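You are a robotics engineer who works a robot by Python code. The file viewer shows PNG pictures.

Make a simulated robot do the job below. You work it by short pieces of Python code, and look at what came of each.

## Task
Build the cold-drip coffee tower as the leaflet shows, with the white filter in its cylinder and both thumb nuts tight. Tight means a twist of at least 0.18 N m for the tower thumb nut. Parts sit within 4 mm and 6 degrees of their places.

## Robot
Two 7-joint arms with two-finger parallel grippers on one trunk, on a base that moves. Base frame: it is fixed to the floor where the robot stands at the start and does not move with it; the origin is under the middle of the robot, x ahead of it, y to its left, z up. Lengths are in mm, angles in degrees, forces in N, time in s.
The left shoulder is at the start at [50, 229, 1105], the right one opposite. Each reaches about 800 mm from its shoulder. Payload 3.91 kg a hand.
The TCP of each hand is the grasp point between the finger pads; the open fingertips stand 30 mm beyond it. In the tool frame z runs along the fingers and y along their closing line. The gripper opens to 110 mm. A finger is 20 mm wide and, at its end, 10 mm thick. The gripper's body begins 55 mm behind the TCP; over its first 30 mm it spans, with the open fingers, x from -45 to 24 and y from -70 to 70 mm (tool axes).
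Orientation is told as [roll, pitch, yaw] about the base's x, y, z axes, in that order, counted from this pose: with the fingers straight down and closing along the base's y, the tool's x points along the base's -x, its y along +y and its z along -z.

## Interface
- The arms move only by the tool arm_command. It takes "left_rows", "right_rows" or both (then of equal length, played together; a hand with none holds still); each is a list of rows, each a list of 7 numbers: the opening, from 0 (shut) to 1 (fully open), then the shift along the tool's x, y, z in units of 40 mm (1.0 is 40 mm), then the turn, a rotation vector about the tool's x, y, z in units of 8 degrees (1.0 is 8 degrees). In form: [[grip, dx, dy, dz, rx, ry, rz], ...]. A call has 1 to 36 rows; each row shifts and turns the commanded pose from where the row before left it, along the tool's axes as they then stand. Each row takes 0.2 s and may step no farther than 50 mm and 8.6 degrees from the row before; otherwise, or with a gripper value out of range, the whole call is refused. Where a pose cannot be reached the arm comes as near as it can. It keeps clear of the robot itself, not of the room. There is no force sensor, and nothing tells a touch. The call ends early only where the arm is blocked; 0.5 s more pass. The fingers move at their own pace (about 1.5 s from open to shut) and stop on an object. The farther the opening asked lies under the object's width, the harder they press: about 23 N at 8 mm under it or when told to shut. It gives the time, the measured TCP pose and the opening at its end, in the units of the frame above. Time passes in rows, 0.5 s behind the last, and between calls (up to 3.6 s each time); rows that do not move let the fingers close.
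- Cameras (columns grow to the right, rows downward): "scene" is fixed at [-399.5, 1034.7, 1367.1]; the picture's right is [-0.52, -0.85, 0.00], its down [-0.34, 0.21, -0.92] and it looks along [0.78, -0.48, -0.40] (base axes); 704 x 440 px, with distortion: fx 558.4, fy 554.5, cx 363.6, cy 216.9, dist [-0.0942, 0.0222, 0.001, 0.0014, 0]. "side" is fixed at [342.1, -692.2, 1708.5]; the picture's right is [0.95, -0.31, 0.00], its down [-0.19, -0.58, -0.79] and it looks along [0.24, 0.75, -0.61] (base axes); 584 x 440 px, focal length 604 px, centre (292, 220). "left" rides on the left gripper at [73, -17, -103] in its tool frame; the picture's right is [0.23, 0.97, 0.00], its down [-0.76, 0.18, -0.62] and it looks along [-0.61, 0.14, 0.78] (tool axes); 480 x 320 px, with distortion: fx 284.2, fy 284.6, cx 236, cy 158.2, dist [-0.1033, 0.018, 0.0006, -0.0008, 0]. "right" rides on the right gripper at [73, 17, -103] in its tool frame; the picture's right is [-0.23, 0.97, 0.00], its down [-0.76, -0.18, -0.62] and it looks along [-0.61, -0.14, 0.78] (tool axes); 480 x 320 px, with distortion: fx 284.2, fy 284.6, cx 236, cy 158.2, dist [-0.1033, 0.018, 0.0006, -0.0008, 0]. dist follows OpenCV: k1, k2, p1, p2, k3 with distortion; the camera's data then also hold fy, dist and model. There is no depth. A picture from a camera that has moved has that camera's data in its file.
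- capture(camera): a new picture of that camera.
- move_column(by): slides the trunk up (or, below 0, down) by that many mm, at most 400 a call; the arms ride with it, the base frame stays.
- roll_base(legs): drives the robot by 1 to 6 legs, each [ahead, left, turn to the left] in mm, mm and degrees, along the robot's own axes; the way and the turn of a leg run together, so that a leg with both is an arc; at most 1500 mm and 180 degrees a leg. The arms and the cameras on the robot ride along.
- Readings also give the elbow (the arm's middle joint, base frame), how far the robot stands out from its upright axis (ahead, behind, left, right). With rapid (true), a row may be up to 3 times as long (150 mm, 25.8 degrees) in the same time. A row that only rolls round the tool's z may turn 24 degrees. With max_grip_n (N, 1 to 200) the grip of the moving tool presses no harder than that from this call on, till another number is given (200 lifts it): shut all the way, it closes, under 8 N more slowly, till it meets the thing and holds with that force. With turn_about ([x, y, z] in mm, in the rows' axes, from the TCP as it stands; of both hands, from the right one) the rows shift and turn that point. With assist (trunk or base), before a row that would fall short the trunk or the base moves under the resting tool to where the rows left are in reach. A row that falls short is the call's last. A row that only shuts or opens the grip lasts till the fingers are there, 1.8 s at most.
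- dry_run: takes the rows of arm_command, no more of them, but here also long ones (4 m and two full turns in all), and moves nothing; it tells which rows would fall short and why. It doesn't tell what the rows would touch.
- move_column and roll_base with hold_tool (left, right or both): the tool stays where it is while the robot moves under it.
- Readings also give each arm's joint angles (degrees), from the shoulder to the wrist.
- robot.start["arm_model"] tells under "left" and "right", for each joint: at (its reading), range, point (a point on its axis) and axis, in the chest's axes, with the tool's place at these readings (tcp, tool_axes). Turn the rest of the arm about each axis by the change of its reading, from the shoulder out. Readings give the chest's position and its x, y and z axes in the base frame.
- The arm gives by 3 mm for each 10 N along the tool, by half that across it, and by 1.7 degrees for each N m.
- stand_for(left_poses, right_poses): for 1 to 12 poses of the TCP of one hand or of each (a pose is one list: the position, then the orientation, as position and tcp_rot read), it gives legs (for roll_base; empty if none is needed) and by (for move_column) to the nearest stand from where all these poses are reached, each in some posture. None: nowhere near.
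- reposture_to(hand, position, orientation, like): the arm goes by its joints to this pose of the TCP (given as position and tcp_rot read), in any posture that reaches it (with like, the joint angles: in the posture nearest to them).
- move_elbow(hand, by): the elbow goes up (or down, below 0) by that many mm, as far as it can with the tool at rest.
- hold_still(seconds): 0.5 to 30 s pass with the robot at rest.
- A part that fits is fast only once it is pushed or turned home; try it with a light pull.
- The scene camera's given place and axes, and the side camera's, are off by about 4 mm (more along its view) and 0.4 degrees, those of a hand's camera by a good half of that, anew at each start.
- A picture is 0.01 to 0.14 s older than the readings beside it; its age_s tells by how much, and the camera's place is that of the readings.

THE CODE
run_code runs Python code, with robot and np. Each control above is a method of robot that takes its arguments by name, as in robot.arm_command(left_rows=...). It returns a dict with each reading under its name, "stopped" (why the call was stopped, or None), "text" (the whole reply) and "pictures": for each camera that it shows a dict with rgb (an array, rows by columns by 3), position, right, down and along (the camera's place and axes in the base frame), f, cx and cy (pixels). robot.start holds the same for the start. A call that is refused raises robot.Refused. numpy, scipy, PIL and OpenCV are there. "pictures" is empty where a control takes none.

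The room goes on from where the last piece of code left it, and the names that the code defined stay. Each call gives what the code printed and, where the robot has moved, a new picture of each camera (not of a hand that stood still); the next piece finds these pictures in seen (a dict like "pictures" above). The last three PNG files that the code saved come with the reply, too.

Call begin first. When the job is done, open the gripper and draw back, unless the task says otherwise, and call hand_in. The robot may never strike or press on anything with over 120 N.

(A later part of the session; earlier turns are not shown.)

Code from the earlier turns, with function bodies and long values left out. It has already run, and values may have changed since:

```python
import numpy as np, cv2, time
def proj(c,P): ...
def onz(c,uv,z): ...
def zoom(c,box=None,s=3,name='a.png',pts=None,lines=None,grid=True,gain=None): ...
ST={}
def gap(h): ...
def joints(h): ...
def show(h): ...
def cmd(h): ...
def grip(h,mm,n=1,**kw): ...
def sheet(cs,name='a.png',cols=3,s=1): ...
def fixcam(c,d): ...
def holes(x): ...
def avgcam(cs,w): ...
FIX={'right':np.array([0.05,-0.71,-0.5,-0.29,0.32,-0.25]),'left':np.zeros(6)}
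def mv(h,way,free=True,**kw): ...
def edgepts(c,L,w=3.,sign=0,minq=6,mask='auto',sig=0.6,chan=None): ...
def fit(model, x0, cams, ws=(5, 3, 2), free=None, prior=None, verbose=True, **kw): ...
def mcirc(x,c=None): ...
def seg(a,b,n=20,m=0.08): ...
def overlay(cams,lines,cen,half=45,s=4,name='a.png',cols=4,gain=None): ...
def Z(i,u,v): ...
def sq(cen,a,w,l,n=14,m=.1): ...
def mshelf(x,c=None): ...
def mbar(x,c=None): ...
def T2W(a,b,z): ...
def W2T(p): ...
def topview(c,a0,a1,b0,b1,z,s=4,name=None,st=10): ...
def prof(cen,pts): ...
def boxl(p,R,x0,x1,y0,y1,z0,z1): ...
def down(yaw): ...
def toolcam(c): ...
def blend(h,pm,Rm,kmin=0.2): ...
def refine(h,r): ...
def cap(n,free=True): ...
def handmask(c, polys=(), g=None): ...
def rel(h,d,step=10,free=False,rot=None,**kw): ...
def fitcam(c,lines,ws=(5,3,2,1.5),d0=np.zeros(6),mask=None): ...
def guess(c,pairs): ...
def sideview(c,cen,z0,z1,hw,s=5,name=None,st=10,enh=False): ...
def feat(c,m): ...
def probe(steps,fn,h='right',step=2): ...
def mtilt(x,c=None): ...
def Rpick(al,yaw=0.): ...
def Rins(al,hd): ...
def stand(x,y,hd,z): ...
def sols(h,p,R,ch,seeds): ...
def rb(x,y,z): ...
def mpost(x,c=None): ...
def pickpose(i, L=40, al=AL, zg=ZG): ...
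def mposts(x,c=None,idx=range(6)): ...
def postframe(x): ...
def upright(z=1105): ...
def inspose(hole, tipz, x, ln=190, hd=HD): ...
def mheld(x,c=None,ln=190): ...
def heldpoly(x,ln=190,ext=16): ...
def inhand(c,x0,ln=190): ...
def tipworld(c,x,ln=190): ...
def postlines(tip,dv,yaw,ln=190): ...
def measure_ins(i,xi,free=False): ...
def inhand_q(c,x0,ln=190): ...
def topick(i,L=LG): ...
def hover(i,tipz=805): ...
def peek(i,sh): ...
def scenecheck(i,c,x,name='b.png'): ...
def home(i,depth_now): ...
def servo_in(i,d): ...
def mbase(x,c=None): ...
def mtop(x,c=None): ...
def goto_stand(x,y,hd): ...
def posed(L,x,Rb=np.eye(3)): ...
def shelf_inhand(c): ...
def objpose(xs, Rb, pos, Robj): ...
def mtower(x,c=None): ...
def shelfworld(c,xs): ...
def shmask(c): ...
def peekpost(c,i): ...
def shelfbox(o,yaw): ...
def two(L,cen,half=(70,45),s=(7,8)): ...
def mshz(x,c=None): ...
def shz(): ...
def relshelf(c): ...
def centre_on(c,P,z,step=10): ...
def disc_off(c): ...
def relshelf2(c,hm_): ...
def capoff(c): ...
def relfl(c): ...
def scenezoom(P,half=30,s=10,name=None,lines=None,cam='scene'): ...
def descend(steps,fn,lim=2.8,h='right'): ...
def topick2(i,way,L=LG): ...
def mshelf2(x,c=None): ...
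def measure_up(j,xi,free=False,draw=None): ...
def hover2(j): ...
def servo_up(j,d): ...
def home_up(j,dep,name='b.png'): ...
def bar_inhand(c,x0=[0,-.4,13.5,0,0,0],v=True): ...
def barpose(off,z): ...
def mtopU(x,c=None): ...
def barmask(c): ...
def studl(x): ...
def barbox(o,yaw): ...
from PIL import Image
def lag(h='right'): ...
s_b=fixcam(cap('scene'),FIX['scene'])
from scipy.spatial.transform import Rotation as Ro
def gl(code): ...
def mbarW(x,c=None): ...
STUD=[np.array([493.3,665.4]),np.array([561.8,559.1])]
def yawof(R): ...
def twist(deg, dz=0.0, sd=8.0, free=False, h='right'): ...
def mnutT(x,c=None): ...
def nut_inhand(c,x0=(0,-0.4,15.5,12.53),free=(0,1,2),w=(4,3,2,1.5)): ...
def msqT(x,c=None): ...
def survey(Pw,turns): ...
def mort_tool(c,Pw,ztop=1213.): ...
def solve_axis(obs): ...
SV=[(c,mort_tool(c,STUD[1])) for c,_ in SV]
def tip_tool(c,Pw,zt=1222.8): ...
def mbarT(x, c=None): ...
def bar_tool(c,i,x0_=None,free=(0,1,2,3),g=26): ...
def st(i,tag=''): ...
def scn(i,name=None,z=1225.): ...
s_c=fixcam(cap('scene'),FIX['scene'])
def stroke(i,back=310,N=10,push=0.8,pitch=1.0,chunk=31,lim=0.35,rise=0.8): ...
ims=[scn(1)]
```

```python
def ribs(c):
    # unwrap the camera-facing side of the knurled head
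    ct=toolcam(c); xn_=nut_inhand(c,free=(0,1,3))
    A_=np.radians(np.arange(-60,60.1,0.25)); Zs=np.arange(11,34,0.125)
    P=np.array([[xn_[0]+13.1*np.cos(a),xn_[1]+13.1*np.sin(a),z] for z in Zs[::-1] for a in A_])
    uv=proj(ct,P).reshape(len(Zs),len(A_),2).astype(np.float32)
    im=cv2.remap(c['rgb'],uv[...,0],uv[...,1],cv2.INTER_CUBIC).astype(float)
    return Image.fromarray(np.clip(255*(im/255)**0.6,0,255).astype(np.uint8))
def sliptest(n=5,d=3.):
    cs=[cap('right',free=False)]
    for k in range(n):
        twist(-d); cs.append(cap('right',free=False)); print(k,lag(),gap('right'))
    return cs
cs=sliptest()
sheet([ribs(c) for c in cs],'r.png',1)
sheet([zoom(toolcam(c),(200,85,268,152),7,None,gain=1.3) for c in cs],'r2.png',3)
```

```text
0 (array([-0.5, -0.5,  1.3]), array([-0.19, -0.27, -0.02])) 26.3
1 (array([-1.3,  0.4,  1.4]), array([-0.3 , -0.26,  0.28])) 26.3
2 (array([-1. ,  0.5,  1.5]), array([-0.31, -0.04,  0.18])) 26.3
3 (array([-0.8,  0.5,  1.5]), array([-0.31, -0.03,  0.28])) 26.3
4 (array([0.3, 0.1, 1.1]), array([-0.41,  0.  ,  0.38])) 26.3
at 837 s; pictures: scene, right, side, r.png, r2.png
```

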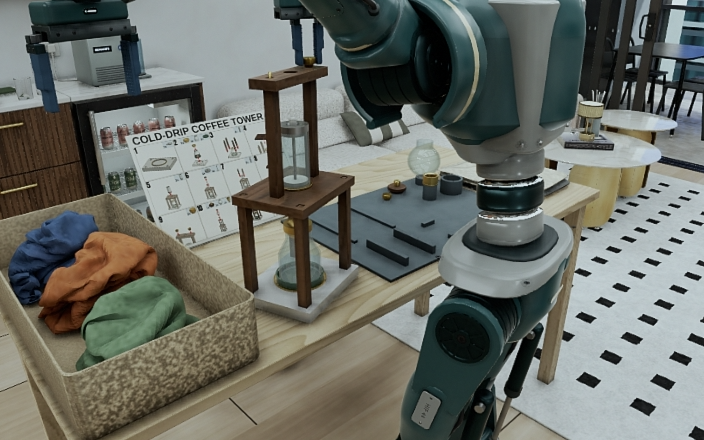

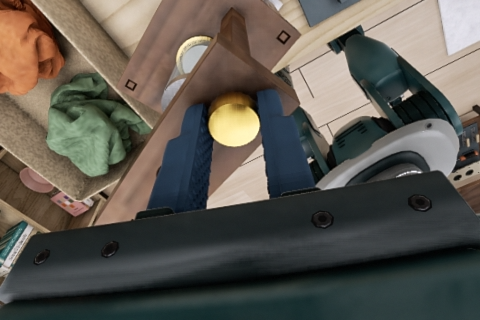

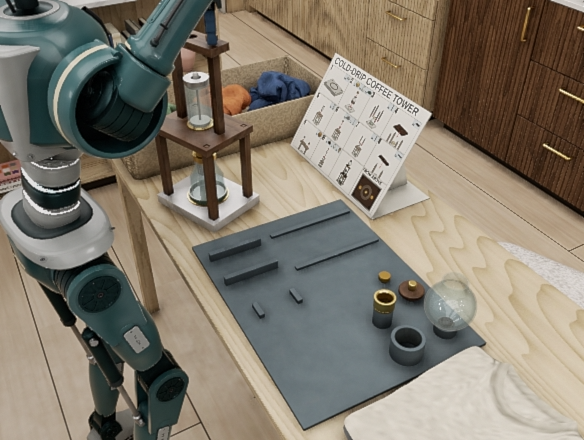

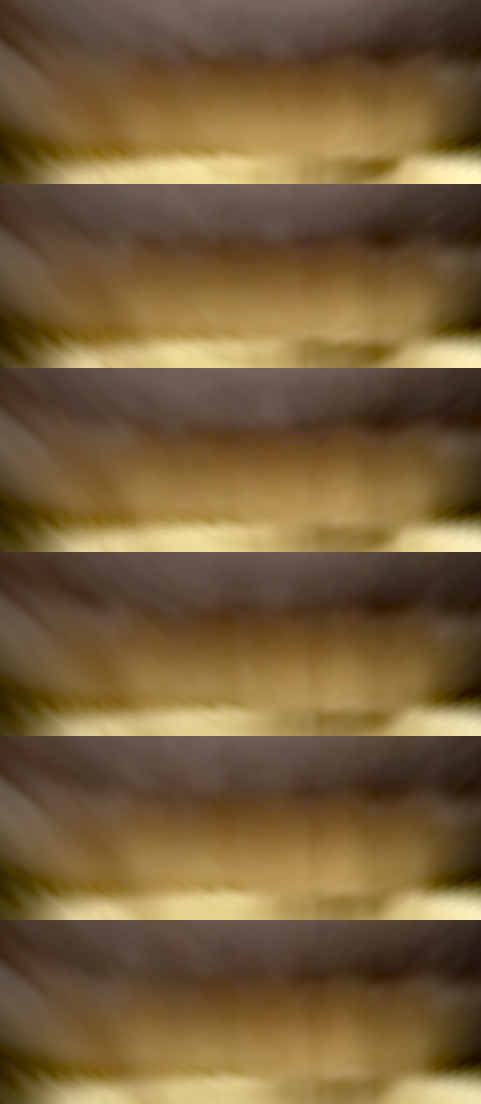

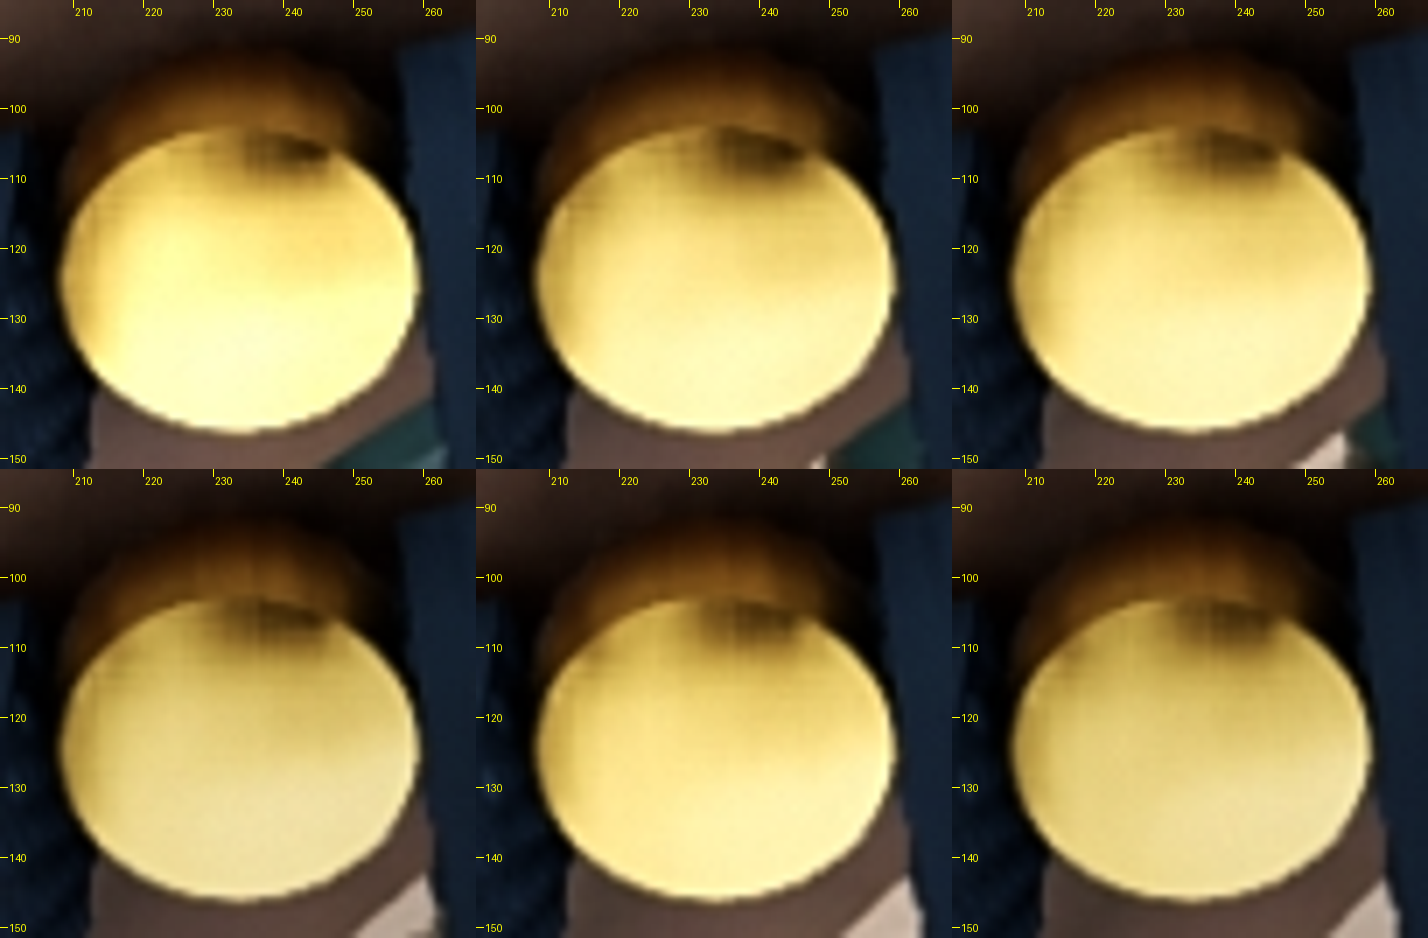

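```python
from scipy.ndimage import gaussian_filter1d as gf1
def ribsig(c,xn_=None):
    ct=toolcam(c); xn_=nut_inhand(c,free=(0,1,3)) if xn_ is None else xn_
    A_=np.arange(-45,45.1,0.5); Zs=np.arange(23,31,0.25)
    P=np.array([[xn_[0]+13.1*np.cos(np.radians(a)),xn_[1]+13.1*np.sin(np.radians(a)),z] for z in Zs for a in A_])
    uv=proj(ct,P).reshape(len(Zs),len(A_),2).astype(np.float32)
    im=cv2.remap(c['rgb'].astype(np.float32),uv[...,0],uv[...,1],cv2.INTER_CUBIC)
    g=np.log(im.sum(2)+15)
    s_=g-gf1(g,14,axis=1,mode='nearest')
    return A_,s_
def ribphase(c,N):
    A_,s_=ribsig(c); w=np.hanning(len(A_))
    return (s_*w*np.exp(-1j*N*np.radians(A_))).sum(1)/w.sum()
for N in (16,18,20,22,24,26,28,30,32,36):
    print(N,[round(float(np.linalg.norm(ribphase(c_,N))),3) for c_ in (SV[0][0],SV[1][0],SV[2][0],SV[3][0],cs[0],cs[3])])
def ribshift(ca,cb,N=24):
    z=np.vdot(ribphase(ca,N),ribphase(cb,N)); return round(float(-np.degrees(np.angle(z))/N),2), round(float(abs(z)/np.linalg.norm(ribphase(ca,N))/np.linalg.norm(ribphase(cb,N))),2)
print([ribshift(cs[k],cs[k+1]) for k in range(5)], ribshift(cs[0],cs[2]))
sheet([Image.fromarray(np.clip(128+900*ribsig(c_)[1][::-1],0,255).astype(np.uint8)).resize((905,128)).convert('RGB') for c_ in [SV[0][0],SV[2][0]]+cs],'r.png',1)
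```

```text
16 [0.094, 0.298, 0.38, 0.079, 0.1, 0.116]
18 [0.089, 0.281, 0.397, 0.115, 0.121, 0.147]
20 [0.085, 0.256, 0.398, 0.132, 0.116, 0.145]
22 [0.08, 0.229, 0.383, 0.117, 0.104, 0.108]
24 [0.069, 0.21, 0.364, 0.087, 0.104, 0.077]
26 [0.055, 0.195, 0.346, 0.065, 0.097, 0.07]
28 [0.047, 0.177, 0.328, 0.052, 0.074, 0.066]
30 [0.048, 0.158, 0.307, 0.042, 0.049, 0.062]
32 [0.052, 0.145, 0.285, 0.034, 0.03, 0.054]
36 [0.043, 0.128, 0.241, 0.029, 0.037, 0.033]
[(-0.01, 0.97), (-0.62, 0.94), (-0.6, 0.84), (-0.39, 0.9), (-0.16, 0.91)] (-0.62, 0.92)
at 837 s; pictures: r.png
```

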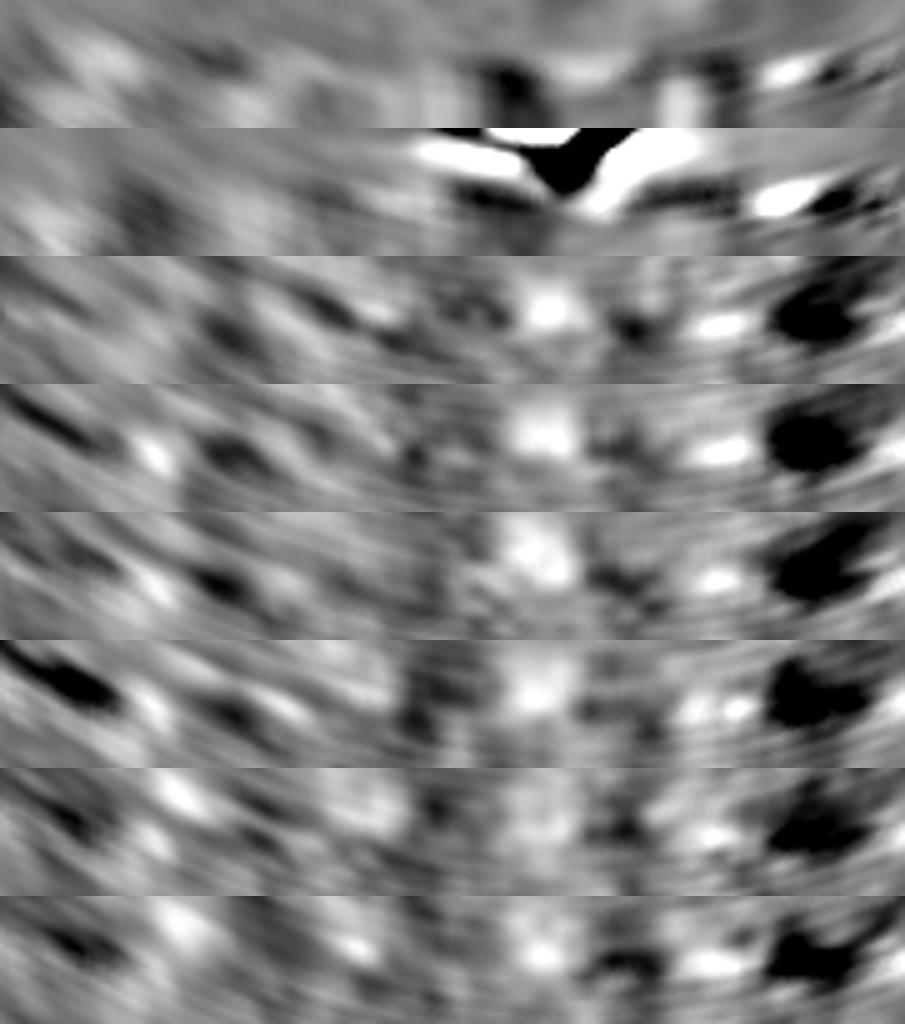

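```python
def creep(n,d=9.,stop=2):
    cs=[cap('right',free=False)]; hits=0
    for k in range(n):
        twist(-d,dz=-d/360); cs.append(cap('right',free=False)); sh_=ribshift(cs[-2],cs[-1],20); l=lag()
        print(k,'yaw %.0f'%yawof(cmd('right')[1]),'rib shift',sh_,'twist lag',l[1][2],'z lag',l[0][2],'gap',gap('right'),'j7',joints('right')[6])
        hits=hits+1 if abs(sh_[0])>d*0.45 else 0
        if hits>=stop or joints('right')[6]>155: break
    return cs
def ribsheet(cs,name='r.png'):
    return sheet([Image.fromarray(np.clip(128+700*ribsig(c_)[1][::-1],0,255).astype(np.uint8)).resize((905,80)).convert('RGB') for c_ in cs],name,1)
cs=creep(7); ribsheet(cs); scn(1,'s.png')
```

```text
0 yaw 162 rib shift (0.4, 0.85) twist lag 0.48 z lag 1.3 gap 26.3 j7 106.8
1 yaw 153 rib shift (-0.54, 0.94) twist lag 0.28 z lag 1.4 gap 26.3 j7 114.5
2 yaw 144 rib shift (-0.21, 0.97) twist lag 0.18 z lag 1.4 gap 26.3 j7 122.6
3 yaw 135 rib shift (-0.12, 0.94) twist lag 0.28 z lag 1.4 gap 26.3 j7 129.4
4 yaw 126 rib shift (0.38, 0.96) twist lag 0.08 z lag 1.5 gap 26.3 j7 137.0
5 yaw 117 rib shift (-0.11, 0.97) twist lag -0.12 z lag 1.5 gap 26.3 j7 144.7
6 yaw 108 rib shift (0.64, 0.98) twist lag 0.18 z lag 2.3 gap 26.3 j7 151.6
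at 842 s; pictures: scene, right, side, r.png, s.png
```

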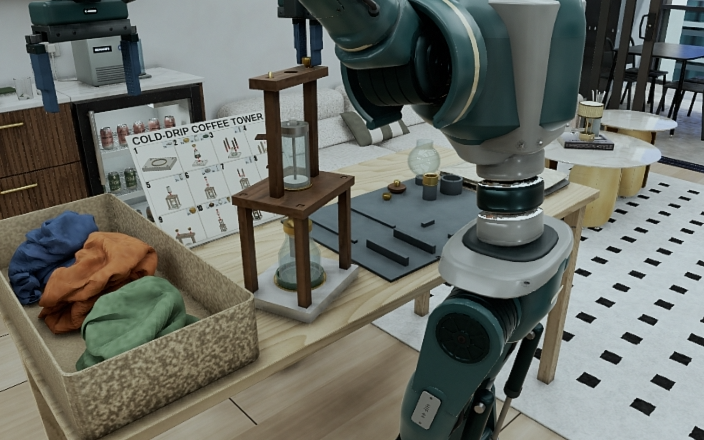

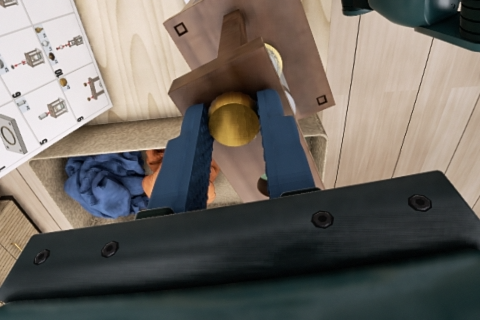

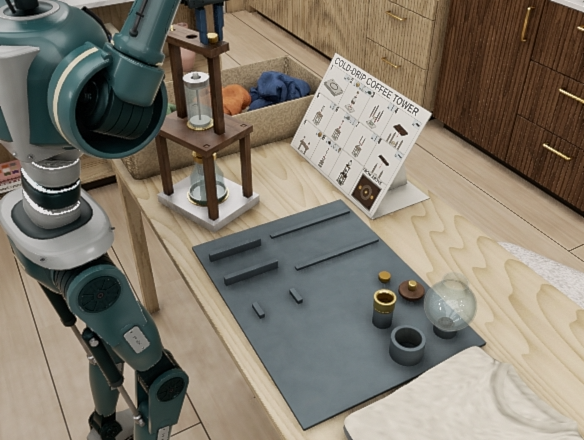

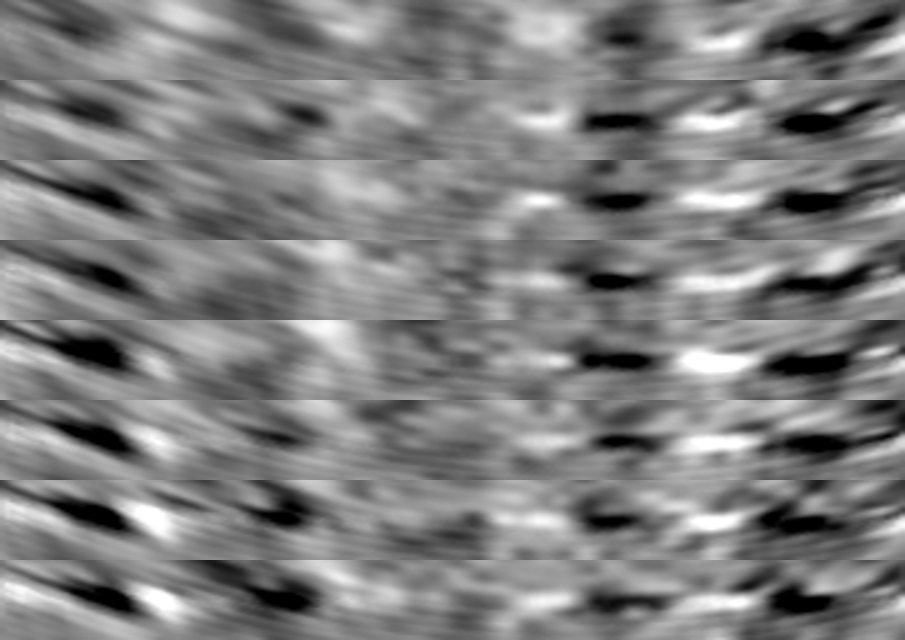

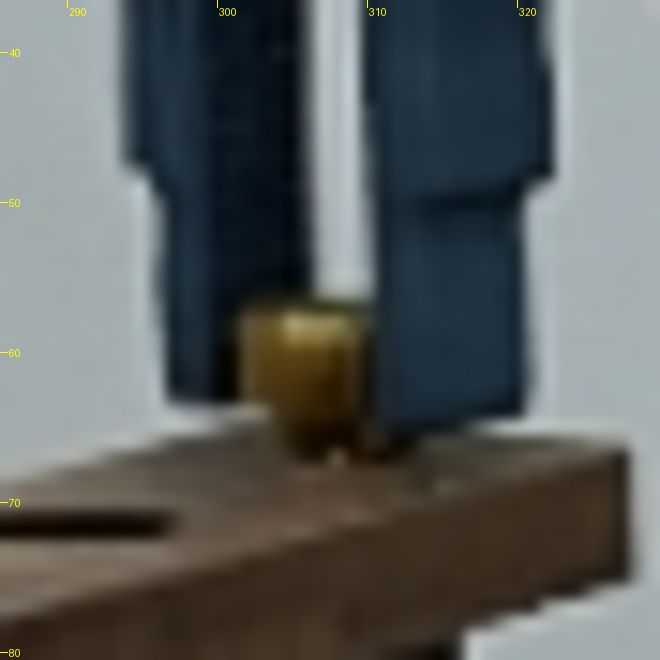

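```python
def windback(i,back,N=10,rise=0.8,push=0.8):
    grip('right',40)
    if rise: rel('right',[0,0,rise],step=2,quiet=True)
    twist(back,free=False)
    st(i,'open')
    grip('right',16,max_grip_n=N)
    if push: rel('right',[0,0,-push],step=2,quiet=True)
windback(1,320)
cs=creep(36); ribsheet(cs[-10:]); scn(1,'s.png')
```

```text
right gap 40.1 pos [563.1, 558.5, 1247.4] 
open cmdz 1245.8 yaw 68 bar [ 1.5 -0.1 35.3] nut [ 2.1   0.17 12.37] lag [-1.   0.8  1.9] [-0.35 -0.18  0.28] gap 40.1
right gap 26.4 pos [562.1, 559.1, 1247.7] 
0 yaw 59 rib shift (-0.02, 0.98) twist lag -0.12 z lag 2.6 gap 26.4 j7 -132.6
1 yaw 50 rib shift (-0.36, 0.95) twist lag 0.18 z lag 2.7 gap 26.4 j7 -124.1
2 yaw 41 rib shift (-0.38, 0.94) twist lag 0.18 z lag 3.1 gap 26.4 j7 -115.1
3 yaw 32 rib shift (-1.31, 0.53) twist lag 0.08 z lag 3.1 gap 26.4 j7 -106.3
4 yaw 23 rib shift (0.39, 0.92) twist lag 0.08 z lag 2.9 gap 26.4 j7 -97.6
5 yaw 14 rib shift (0.71, 0.59) twist lag 0.18 z lag 3.2 gap 26.4 j7 -88.7
6 yaw 5 rib shift (0.54, 0.9) twist lag 0.08 z lag 4.0 gap 26.4 j7 -80.4
7 yaw -4 rib shift (-1.21, 0.89) twist lag -0.02 z lag 3.0 gap 26.4 j7 -71.5
8 yaw -13 rib shift (-0.23, 0.44) twist lag -0.02 z lag 2.0 gap 26.4 j7 -62.6
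9 yaw -22 rib shift (0.26, 0.86) twist lag 0.08 z lag 2.1 gap 26.4 j7 -54.0
10 yaw -31 rib shift (-0.47, 0.79) twist lag 0.08 z lag 1.7 gap 26.4 j7 -46.1
11 yaw -40 rib shift (0.67, 0.62) twist lag 0.08 z lag 2.8 gap 26.4 j7 -37.4
12 yaw -49 rib shift (-0.35, 0.72) twist lag 0.18 z lag 2.8 gap 26.4 j7 -28.7
13 yaw -58 rib shift (0.96, 0.7) twist lag 0.28 z lag 2.9 gap 26.4 j7 -20.3
14 yaw -67 rib shift (-1.12, 0.9) twist lag 0.28 z lag 2.9 gap 26.4 j7 -11.6
15 yaw -76 rib shift (0.41, 0.52) twist lag 0.18 z lag 3.6 gap 26.4 j7 -3.1
16 yaw -85 rib shift (-0.13, 0.9) twist lag 0.18 z lag 3.6 gap 26.4 j7 5.1
17 yaw -94 rib shift (-3.66, 0.38) twist lag -0.12 z lag 3.7 gap 26.4 j7 13.7
18 yaw -103 rib shift (3.07, 0.57) twist lag 0.28 z lag 3.5 gap 26.4 j7 21.9
19 yaw -112 rib shift (-0.16, 0.94) twist lag 0.18 z lag 3.5 gap 26.3 j7 30.3
20 yaw -121 rib shift (0.36, 0.97) twist lag 0.28 z lag 3.5 gap 26.3 j7 38.7
21 yaw -130 rib shift (-2.19, 0.46) twist lag 0.08 z lag 3.6 gap 26.3 j7 47.0
22 yaw -139 rib shift (-0.34, 0.95) twist lag 0.28 z lag 2.2 gap 26.3 j7 54.4
23 yaw -148 rib shift (-1.36, 0.84) twist lag 0.38 z lag 3.0 gap 26.3 j7 62.7
24 yaw -157 rib shift (-0.22, 0.94) twist lag 0.28 z lag 3.0 gap 26.3 j7 70.9
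25 yaw -166 rib shift (-1.06, 0.6) twist lag 0.28 z lag 3.0 gap 26.3 j7 79.0
26 yaw -175 rib shift (-0.41, 0.91) twist lag 0.08 z lag 3.0 gap 26.3 j7 87.1
27 yaw 176 rib shift (0.91, 0.58) twist lag 0.08 z lag 0.6 gap 26.3 j7 94.9
28 yaw 167 rib shift (-1.24, 0.93) twist lag 0.08 z lag 0.5 gap 26.3 j7 103.1
29 yaw 158 rib shift (-1.17, 0.94) twist lag -0.12 z lag 0.6 gap 26.3 j7 111.1
30 yaw 149 rib shift (0.54, 0.91) twist lag 0.18 z lag 0.6 gap 26.3 j7 117.9
31 yaw 140 rib shift (-0.94, 0.96) twist lag 0.28 z lag 0.5 gap 26.3 j7 125.6
32 yaw 131 rib shift (0.17, 0.96) twist lag 0.38 z lag 0.5 gap 26.3 j7 133.1
33 yaw 122 rib shift (-0.93, 0.95) twist lag 0.38 z lag 0.6 gap 26.2 j7 140.7
34 yaw 113 rib shift (-0.02, 0.94) twist lag 0.18 z lag 0.6 gap 26.2 j7 148.1
35 yaw 104 rib shift (0.31, 0.97) twist lag 0.18 z lag 0.6 gap 26.2 j7 155.4
at 890 s; pictures: scene, right, side, r.png, s.png
```

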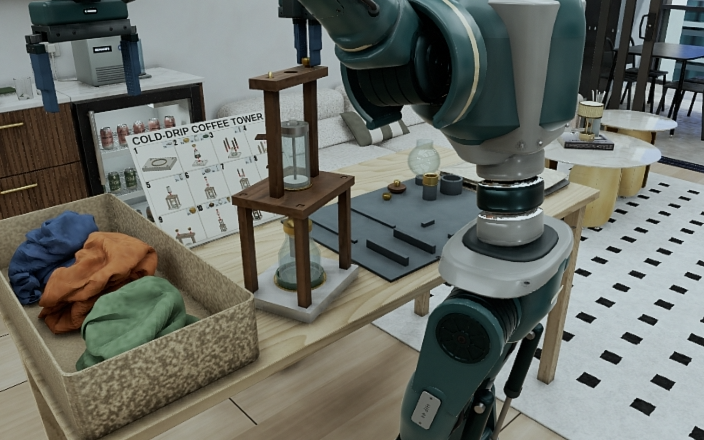

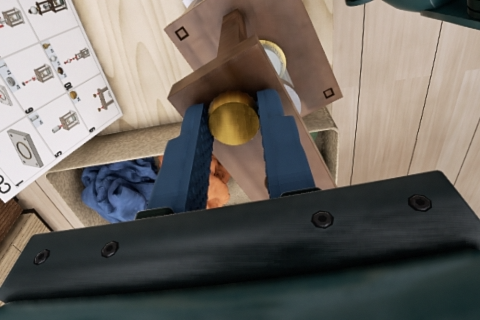

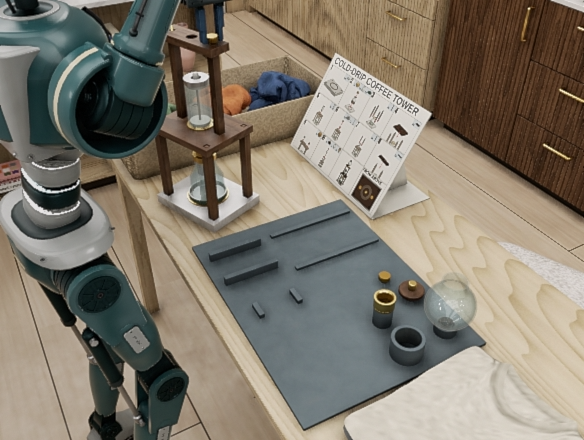

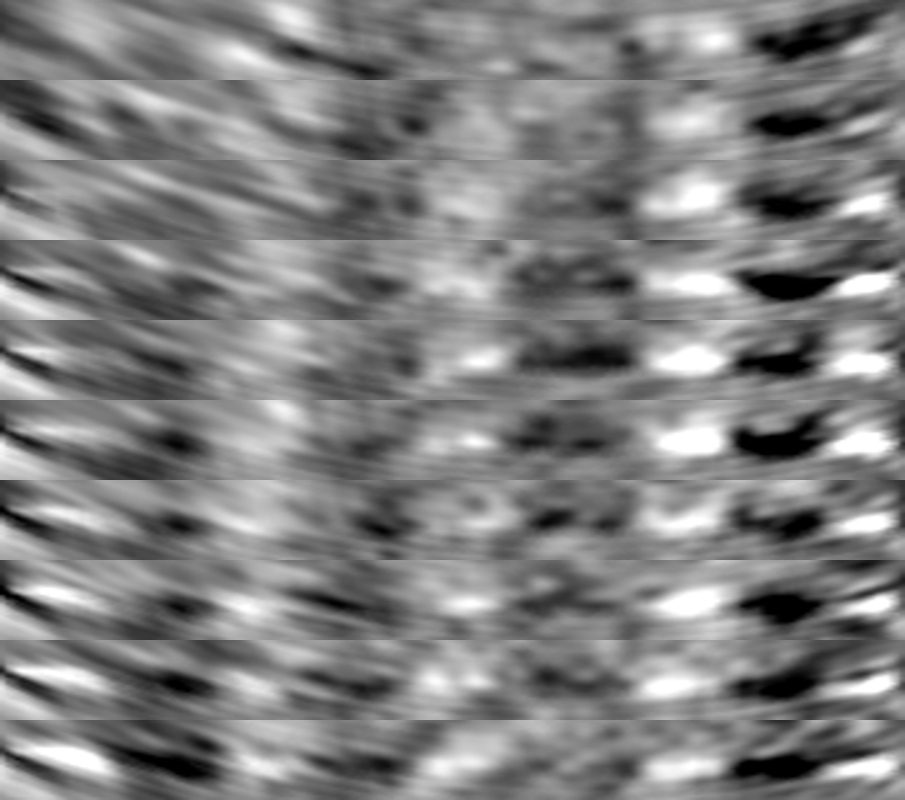

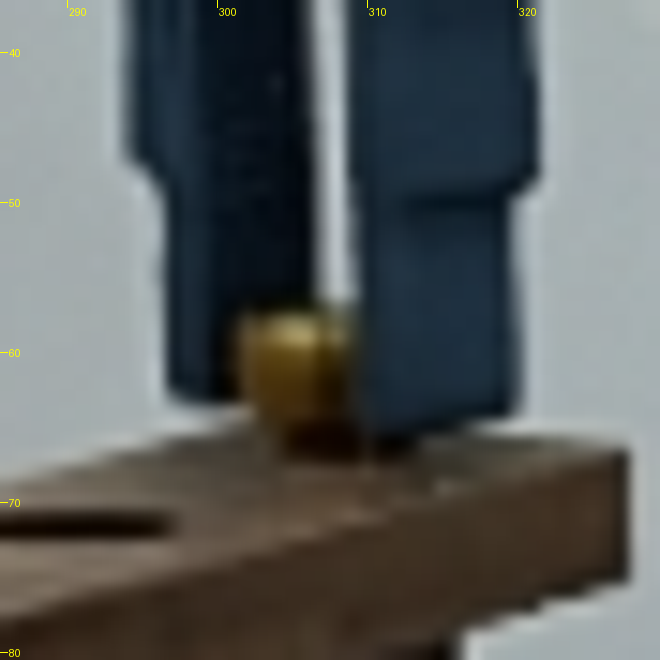

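```python
windback(1,325,rise=-0.5)
cs=creep(36); ribsheet(cs[-10:]); scn(1,'s.png')
```

```text
right gap 40.3 pos [563.3, 559.2, 1245.3] 
open cmdz 1243.6 yaw 69 bar [ 1.  -0.7 33.7] nut [ 1.13 -0.52 12.44] lag [-0.2  0.4  2.1] [-0.18 -0.03 -0.12] gap 40.3
right gap 26.6 pos [563.0, 558.6, 1245.7] 
0 yaw 60 rib shift (0.52, 0.94) twist lag -0.42 z lag 3.2 gap 26.6 j7 -132.9
1 yaw 51 rib shift (-0.71, 0.89) twist lag -0.12 z lag 3.3 gap 26.6 j7 -124.5
2 yaw 42 rib shift (-0.67, 0.9) twist lag -0.12 z lag 3.2 gap 26.6 j7 -115.9
3 yaw 33 rib shift (0.35, 0.96) twist lag -0.32 z lag 3.2 gap 26.6 j7 -106.9
4 yaw 24 rib shift (-0.43, 0.94) twist lag -0.22 z lag 3.2 gap 26.6 j7 -98.2
5 yaw 15 rib shift (0.16, 0.93) twist lag -0.22 z lag 2.7 gap 26.6 j7 -89.3
6 yaw 6 rib shift (0.63, 0.91) twist lag -0.52 z lag 2.4 gap 26.6 j7 -80.3
7 yaw -3 rib shift (-0.92, 0.9) twist lag -0.42 z lag 3.6 gap 26.6 j7 -72.1
8 yaw -12 rib shift (-0.57, 0.31) twist lag -0.32 z lag 3.6 gap 26.6 j7 -63.4
9 yaw -21 rib shift (-1.13, 0.89) twist lag -0.02 z lag 3.7 gap 26.6 j7 -54.8
10 yaw -30 rib shift (2.71, 0.78) twist lag -0.32 z lag 3.6 gap 26.6 j7 -45.9
11 yaw -39 rib shift (-1.44, 0.74) twist lag -0.32 z lag 3.1 gap 26.6 j7 -37.4
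12 yaw -48 rib shift (-0.9, 0.72) twist lag -0.22 z lag 3.1 gap 26.6 j7 -29.3
13 yaw -57 rib shift (0.75, 0.66) twist lag -0.22 z lag 3.1 gap 26.6 j7 -20.8
14 yaw -66 rib shift (-0.88, 0.79) twist lag -0.12 z lag 3.1 gap 26.6 j7 -12.2
15 yaw -75 rib shift (0.33, 0.93) twist lag -0.52 z lag 3.1 gap 26.6 j7 -3.5
16 yaw -84 rib shift (-0.99, 0.85) twist lag -0.12 z lag 3.1 gap 26.6 j7 5.0
17 yaw -93 rib shift (-0.7, 0.89) twist lag -0.22 z lag 3.8 gap 26.6 j7 13.4
18 yaw -102 rib shift (-1.71, 0.89) twist lag -0.32 z lag 3.8 gap 26.7 j7 21.6
19 yaw -111 rib shift (8.71, 0.83) twist lag -0.32 z lag 3.8 gap 26.2 j7 30.1
20 yaw -120 rib shift (-3.39, 0.64) twist lag -0.42 z lag 3.8 gap 26.1 j7 38.4
21 yaw -129 rib shift (-0.39, 0.81) twist lag -0.22 z lag 3.8 gap 26.1 j7 46.8
22 yaw -138 rib shift (0.51, 0.91) twist lag -0.12 z lag 3.8 gap 26.1 j7 55.0
23 yaw -147 rib shift (-1.51, 0.79) twist lag -0.12 z lag 3.1 gap 26.1 j7 63.1
24 yaw -156 rib shift (-0.84, 0.93) twist lag -0.12 z lag 3.1 gap 26.5 j7 70.7
25 yaw -165 rib shift (-8.68, 0.81) twist lag -0.22 z lag 3.2 gap 26.5 j7 78.8
26 yaw -174 rib shift (8.18, 0.69) twist lag -0.22 z lag 3.1 gap 26.6 j7 87.0
at 931 s; pictures: scene, right, side, r.png, s.png
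```

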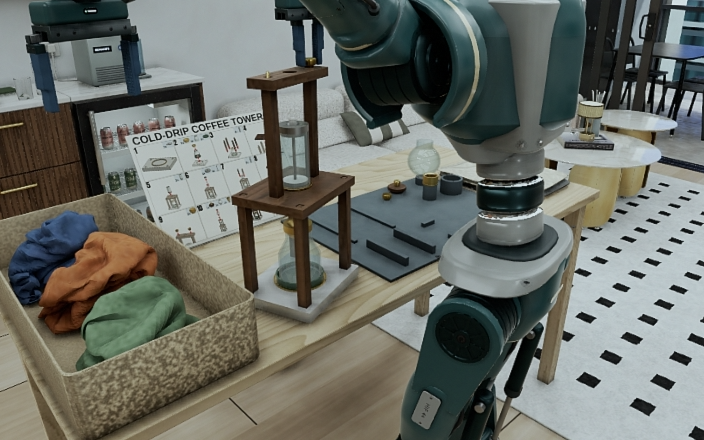

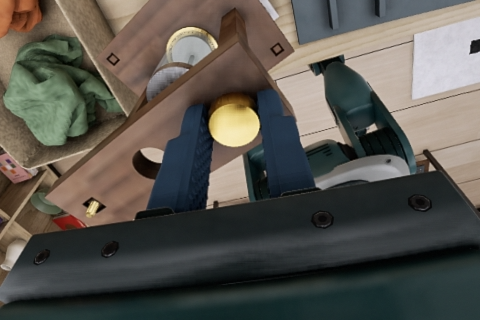

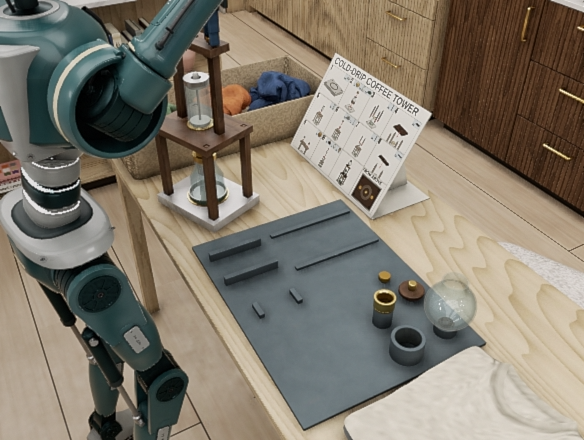

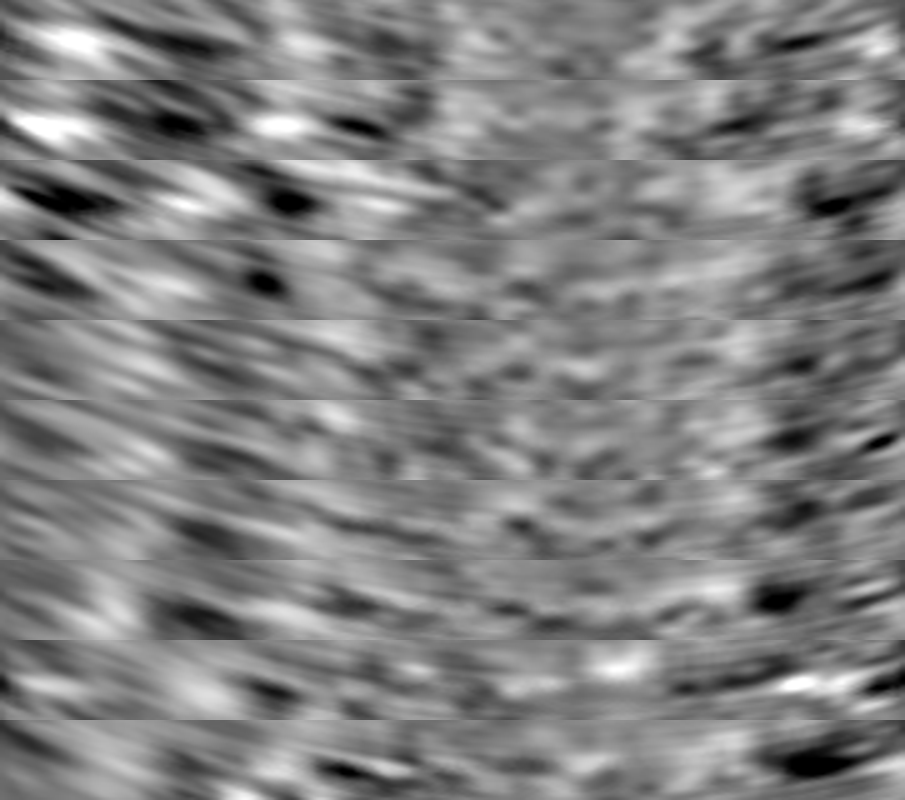

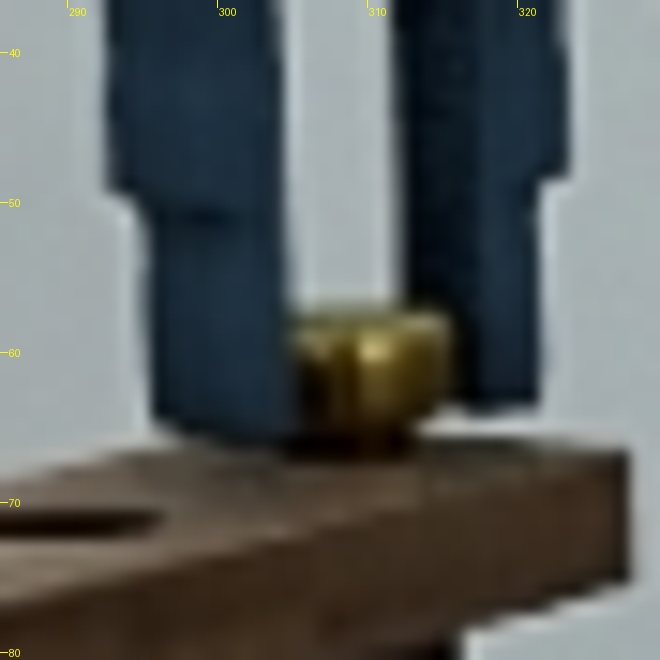

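```python
s_d=fixcam(cap('scene'),FIX['scene'])
sheet([zoom(s_c,(225,50,365,330),4,None),zoom(s_d,(225,50,365,330),4,None)],'s.png',2)
def shift(ca,cb,box):
    a=cv2.cvtColor(ca['rgb'],cv2.COLOR_RGB2GRAY).astype(np.float32); b=cv2.cvtColor(cb['rgb'],cv2.COLOR_RGB2GRAY).astype(np.float32)
    x0_,y0_,x1_,y1_=box; W=np.array([[1,0,x0_],[0,1,y0_]],np.float32)
    try: cc,W=cv2.findTransformECC(a[y0_:y1_,x0_:x1_],b,W,cv2.MOTION_TRANSLATION,(3,100,1e-5),None,3)
    except Exception as e: return None
    return np.round(W[:,2]-[x0_,y0_],2)
BOX={'barL':(243,70,285,96),'postL':(258,92,284,112),'shelfL':(226,190,262,212),'shelfR':(335,168,360,200),'shelfF':(285,200,320,235),'baseF':(285,295,330,328),'baseR':(335,258,365,285)}
print({k:shift(s_c,s_d,b) for k,b in BOX.items()})
```

```text
{'barL': array([-2.45, -0.56]), 'postL': array([-2.28, -0.98]), 'shelfL': array([-0.1 , -0.06]), 'shelfR': array([0.06, 0.05]), 'shelfF': array([-0.15, -0.08]), 'baseF': array([-0.16,  0.04]), 'baseR': array([0.01, 0.04])}
at 931 s; pictures: s.png
```

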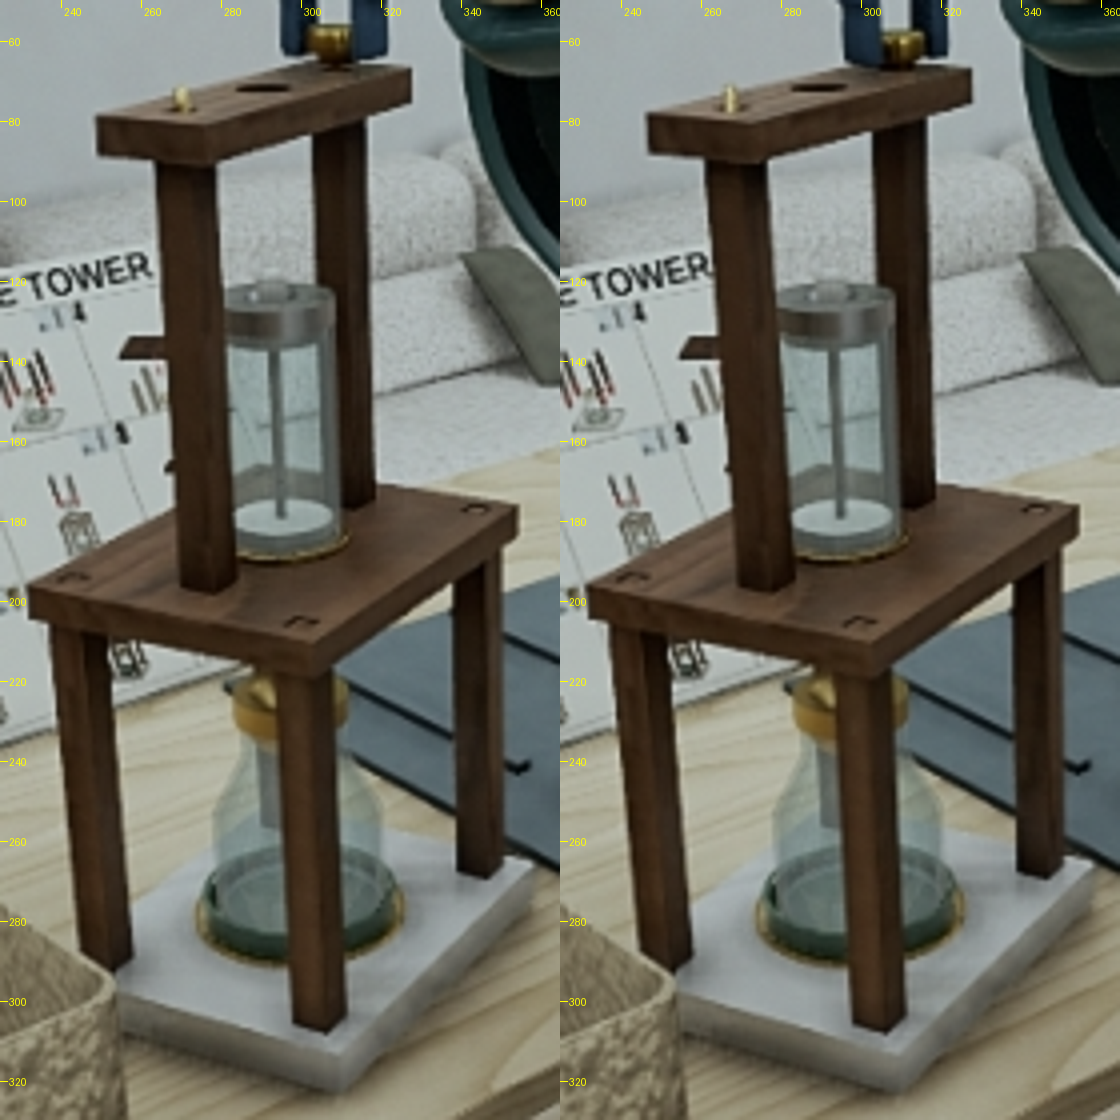

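```python
def camrot(ca,cb):
    # rotation of the hand between two pictures from the far background (deg, base axes)
    ga=cv2.cvtColor(ca['rgb'],cv2.COLOR_RGB2GRAY); gb=cv2.cvtColor(cb['rgb'],cv2.COLOR_RGB2GRAY)
    m=handmask(ca,g=26)&handmask(ca,g=42)&handmask(ca,g=34)
    hull=np.array([[*STUD[i]+[sx*50,sy*50],z] for i in (0,1) for sx in(1,-1) for sy in(1,-1) for z in (1100,1235)])
    ct=ca; keep=((hull-ct['position'])@ct['along'])>20
    cv2.fillConvexPoly(m,cv2.convexHull(np.clip(proj(ct,hull[keep]),-900,1400).astype(np.int32)),0)
    m=cv2.erode(m,np.ones((11,11),np.uint8))
    p=cv2.goodFeaturesToTrack(ga,200,0.02,6,mask=m)
    gb=np.clip(gb*(ga[m>0].mean()/gb[m>0].mean()),0,255).astype(np.uint8)
    q,s_,e=cv2.calcOpticalFlowPyrLK(ga,gb,p,None,winSize=(15,15),maxLevel=2)
    p=p[s_[:,0]==1,0]; q=q[s_[:,0]==1,0]
    def rays(uv):
        d=np.array([onz(ca,tuple(u_),ca['position'][2]-100)-ca['position'] for u_ in uv]); return d/np.linalg.norm(d,axis=1)[:,None]
    a_,b_=rays(p),rays(q); w=np.ones(len(a_))
    for it in range(4):
        Rr,_=Ro.align_vectors(a_,b_,weights=w); e=np.linalg.norm(a_-Rr.apply(b_),axis=1); w=1/(1+(e/0.0007)**2)
    return np.round(np.degrees(Rr.as_rotvec()),3),len(a_),round(float(np.median(e)*284),2)
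ca_=cap('right',free=False); l0=lag(); j0=joints('right')
grip('right',40)
cb_=cap('right',free=False); print(camrot(ca_,cb_),l0,lag(),j0,joints('right'))
s_e=fixcam(cap('scene'),FIX['scene']); print({k:shift(s_c,s_e,b) for k,b in BOX.items()})
sheet([zoom(ca_,None,2,None),zoom(cb_,None,2,None)],'r.png',1)
```

```text
right gap 40.4 pos [562.9, 557.8, 1245.2] 
(array([-0.1 , -0.22, -0.52]), 45, 0.1) (array([-0.1, -0.6,  3.1]), array([-0.18, -0.28, -0.22])) (array([-0.2, -0.5,  3.1]), array([-0.18, -0.28, -0.22])) [ 134.6   10.3 -112.3   93.6  -46.3   79.3   87. ] [ 134.6   10.4 -112.3   93.6  -46.3   79.2   87. ]
{'barL': array([-0.53, -0.04]), 'postL': array([-0.42,  0.11]), 'shelfL': array([-0.03, -0.02]), 'shelfR': array([0.  , 0.05]), 'shelfF': array([-0.1 , -0.05]), 'baseF': array([-0.13, -0.05]), 'baseR': array([0.02, 0.01])}
at 932 s; pictures: scene, right, side, r.png
```

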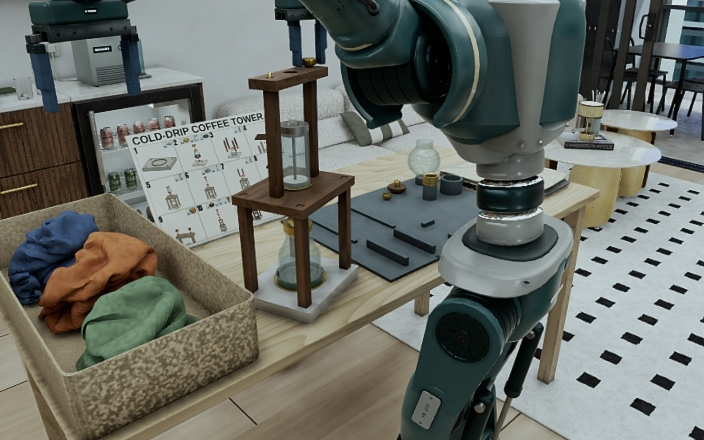

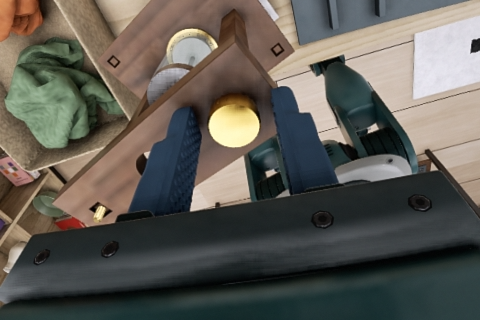

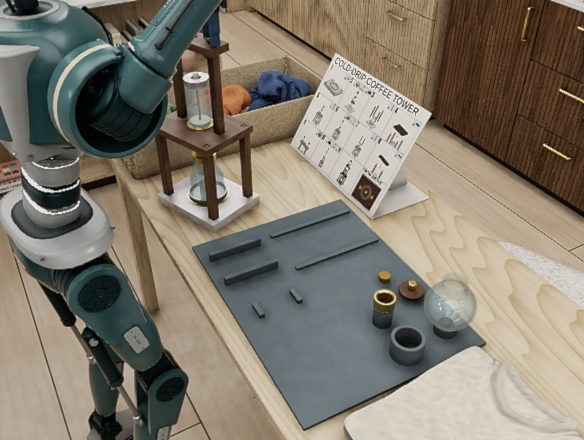

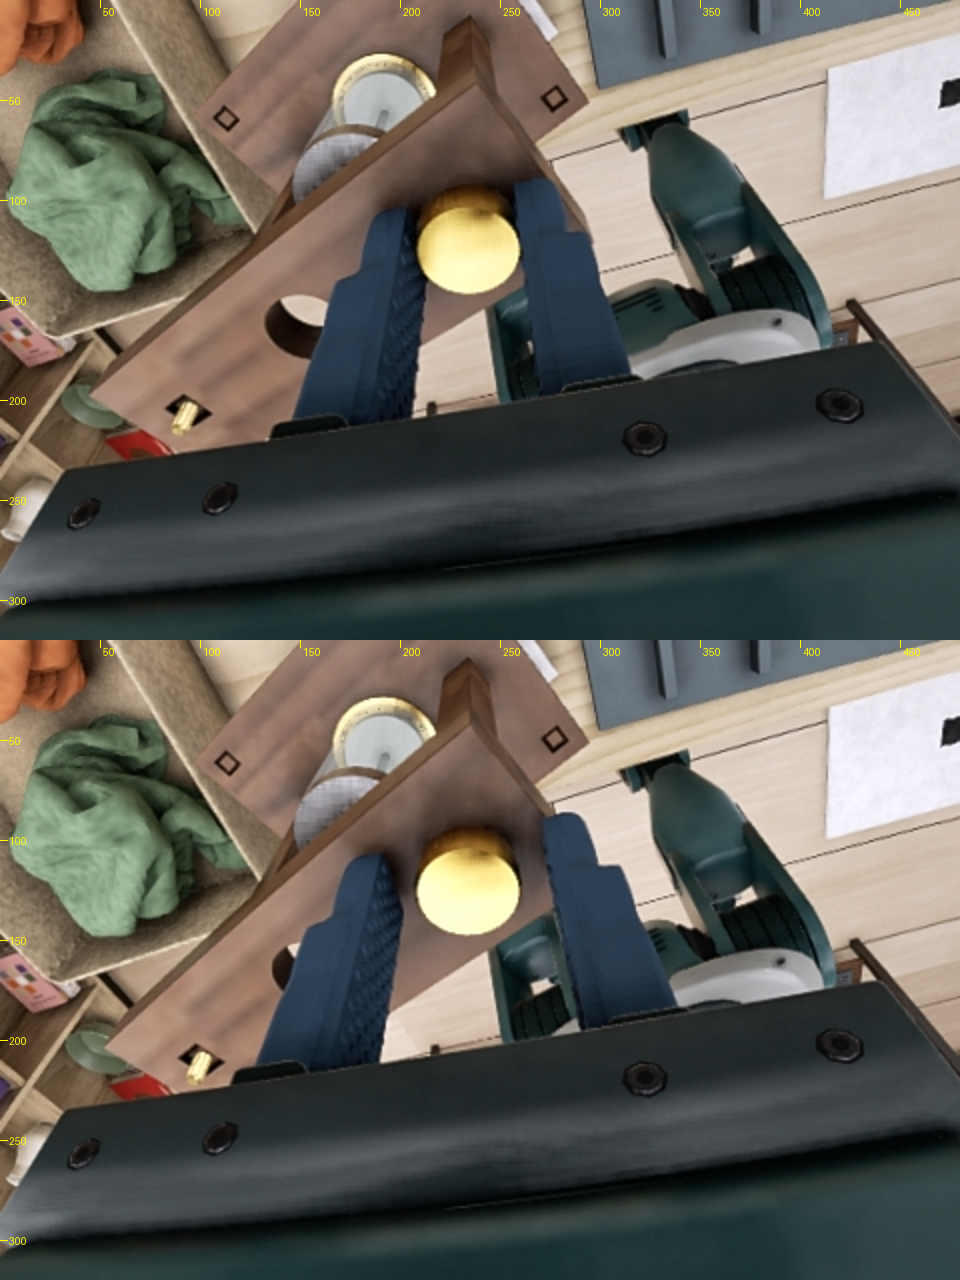

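```python
rel('right',[0,0,55],step=12,free=True,quiet=True)
twist(164,free=True); show('right')
c=cap('right'); zoom(c,(140,0,340,160),4,'r.png')
mv('right',[(np.array([650,400,1300.]),down(-10),30),(np.array([700,230,1180.]),down(-30),30),(np.array([820,195,950.]),down(-60),30),(np.array([839.5,186.6,870.]),down(-105),20),(np.array([839.5,186.6,830.]),down(-105),15)])
grip('right',42)
c=cap('right')
x_=fit(mcirc,np.array([839.5,186.6,786.5,12.6]),[c],ws=(4,3,2,1.5),free=[0,1,3]); print(c['est'][0])
show('right')
zoom(c,(100,20,400,220),3,'r2.png',lines=mcirc(x_))
```

```text
right pos [562.1, 559.4, 1300.7] rot [0.6, -0.3, -10.2] gap 40.4 q [117.3, 12.6, -82.6, 87.7, -63.8, 103.1, -66.6] elb [611.2, 271.6, 1410.8] t 942.5
right at [837.1 184.9 832.8] err [-2.4 -1.7  2.8] roterr [-0.22 -0.04 -0.2 ] gap 40.4
right gap 42.3 pos [837.1, 184.7, 833.0] 
fit [840.25 187.04 786.5   12.47] n 61 med 0.08
[838.06 185.15 831.7 ]
right pos [837.1, 184.7, 833.0] rot [0.1, -0.2, -105.2] gap 42.3 q [72.9, 49.8, -113.4, 57.5, -79.2, 53.4, -45.0] elb [615.9, 82.3, 1198.5] t 950.6
at 951 s; pictures: scene, right, side, r.png, r2.png
```

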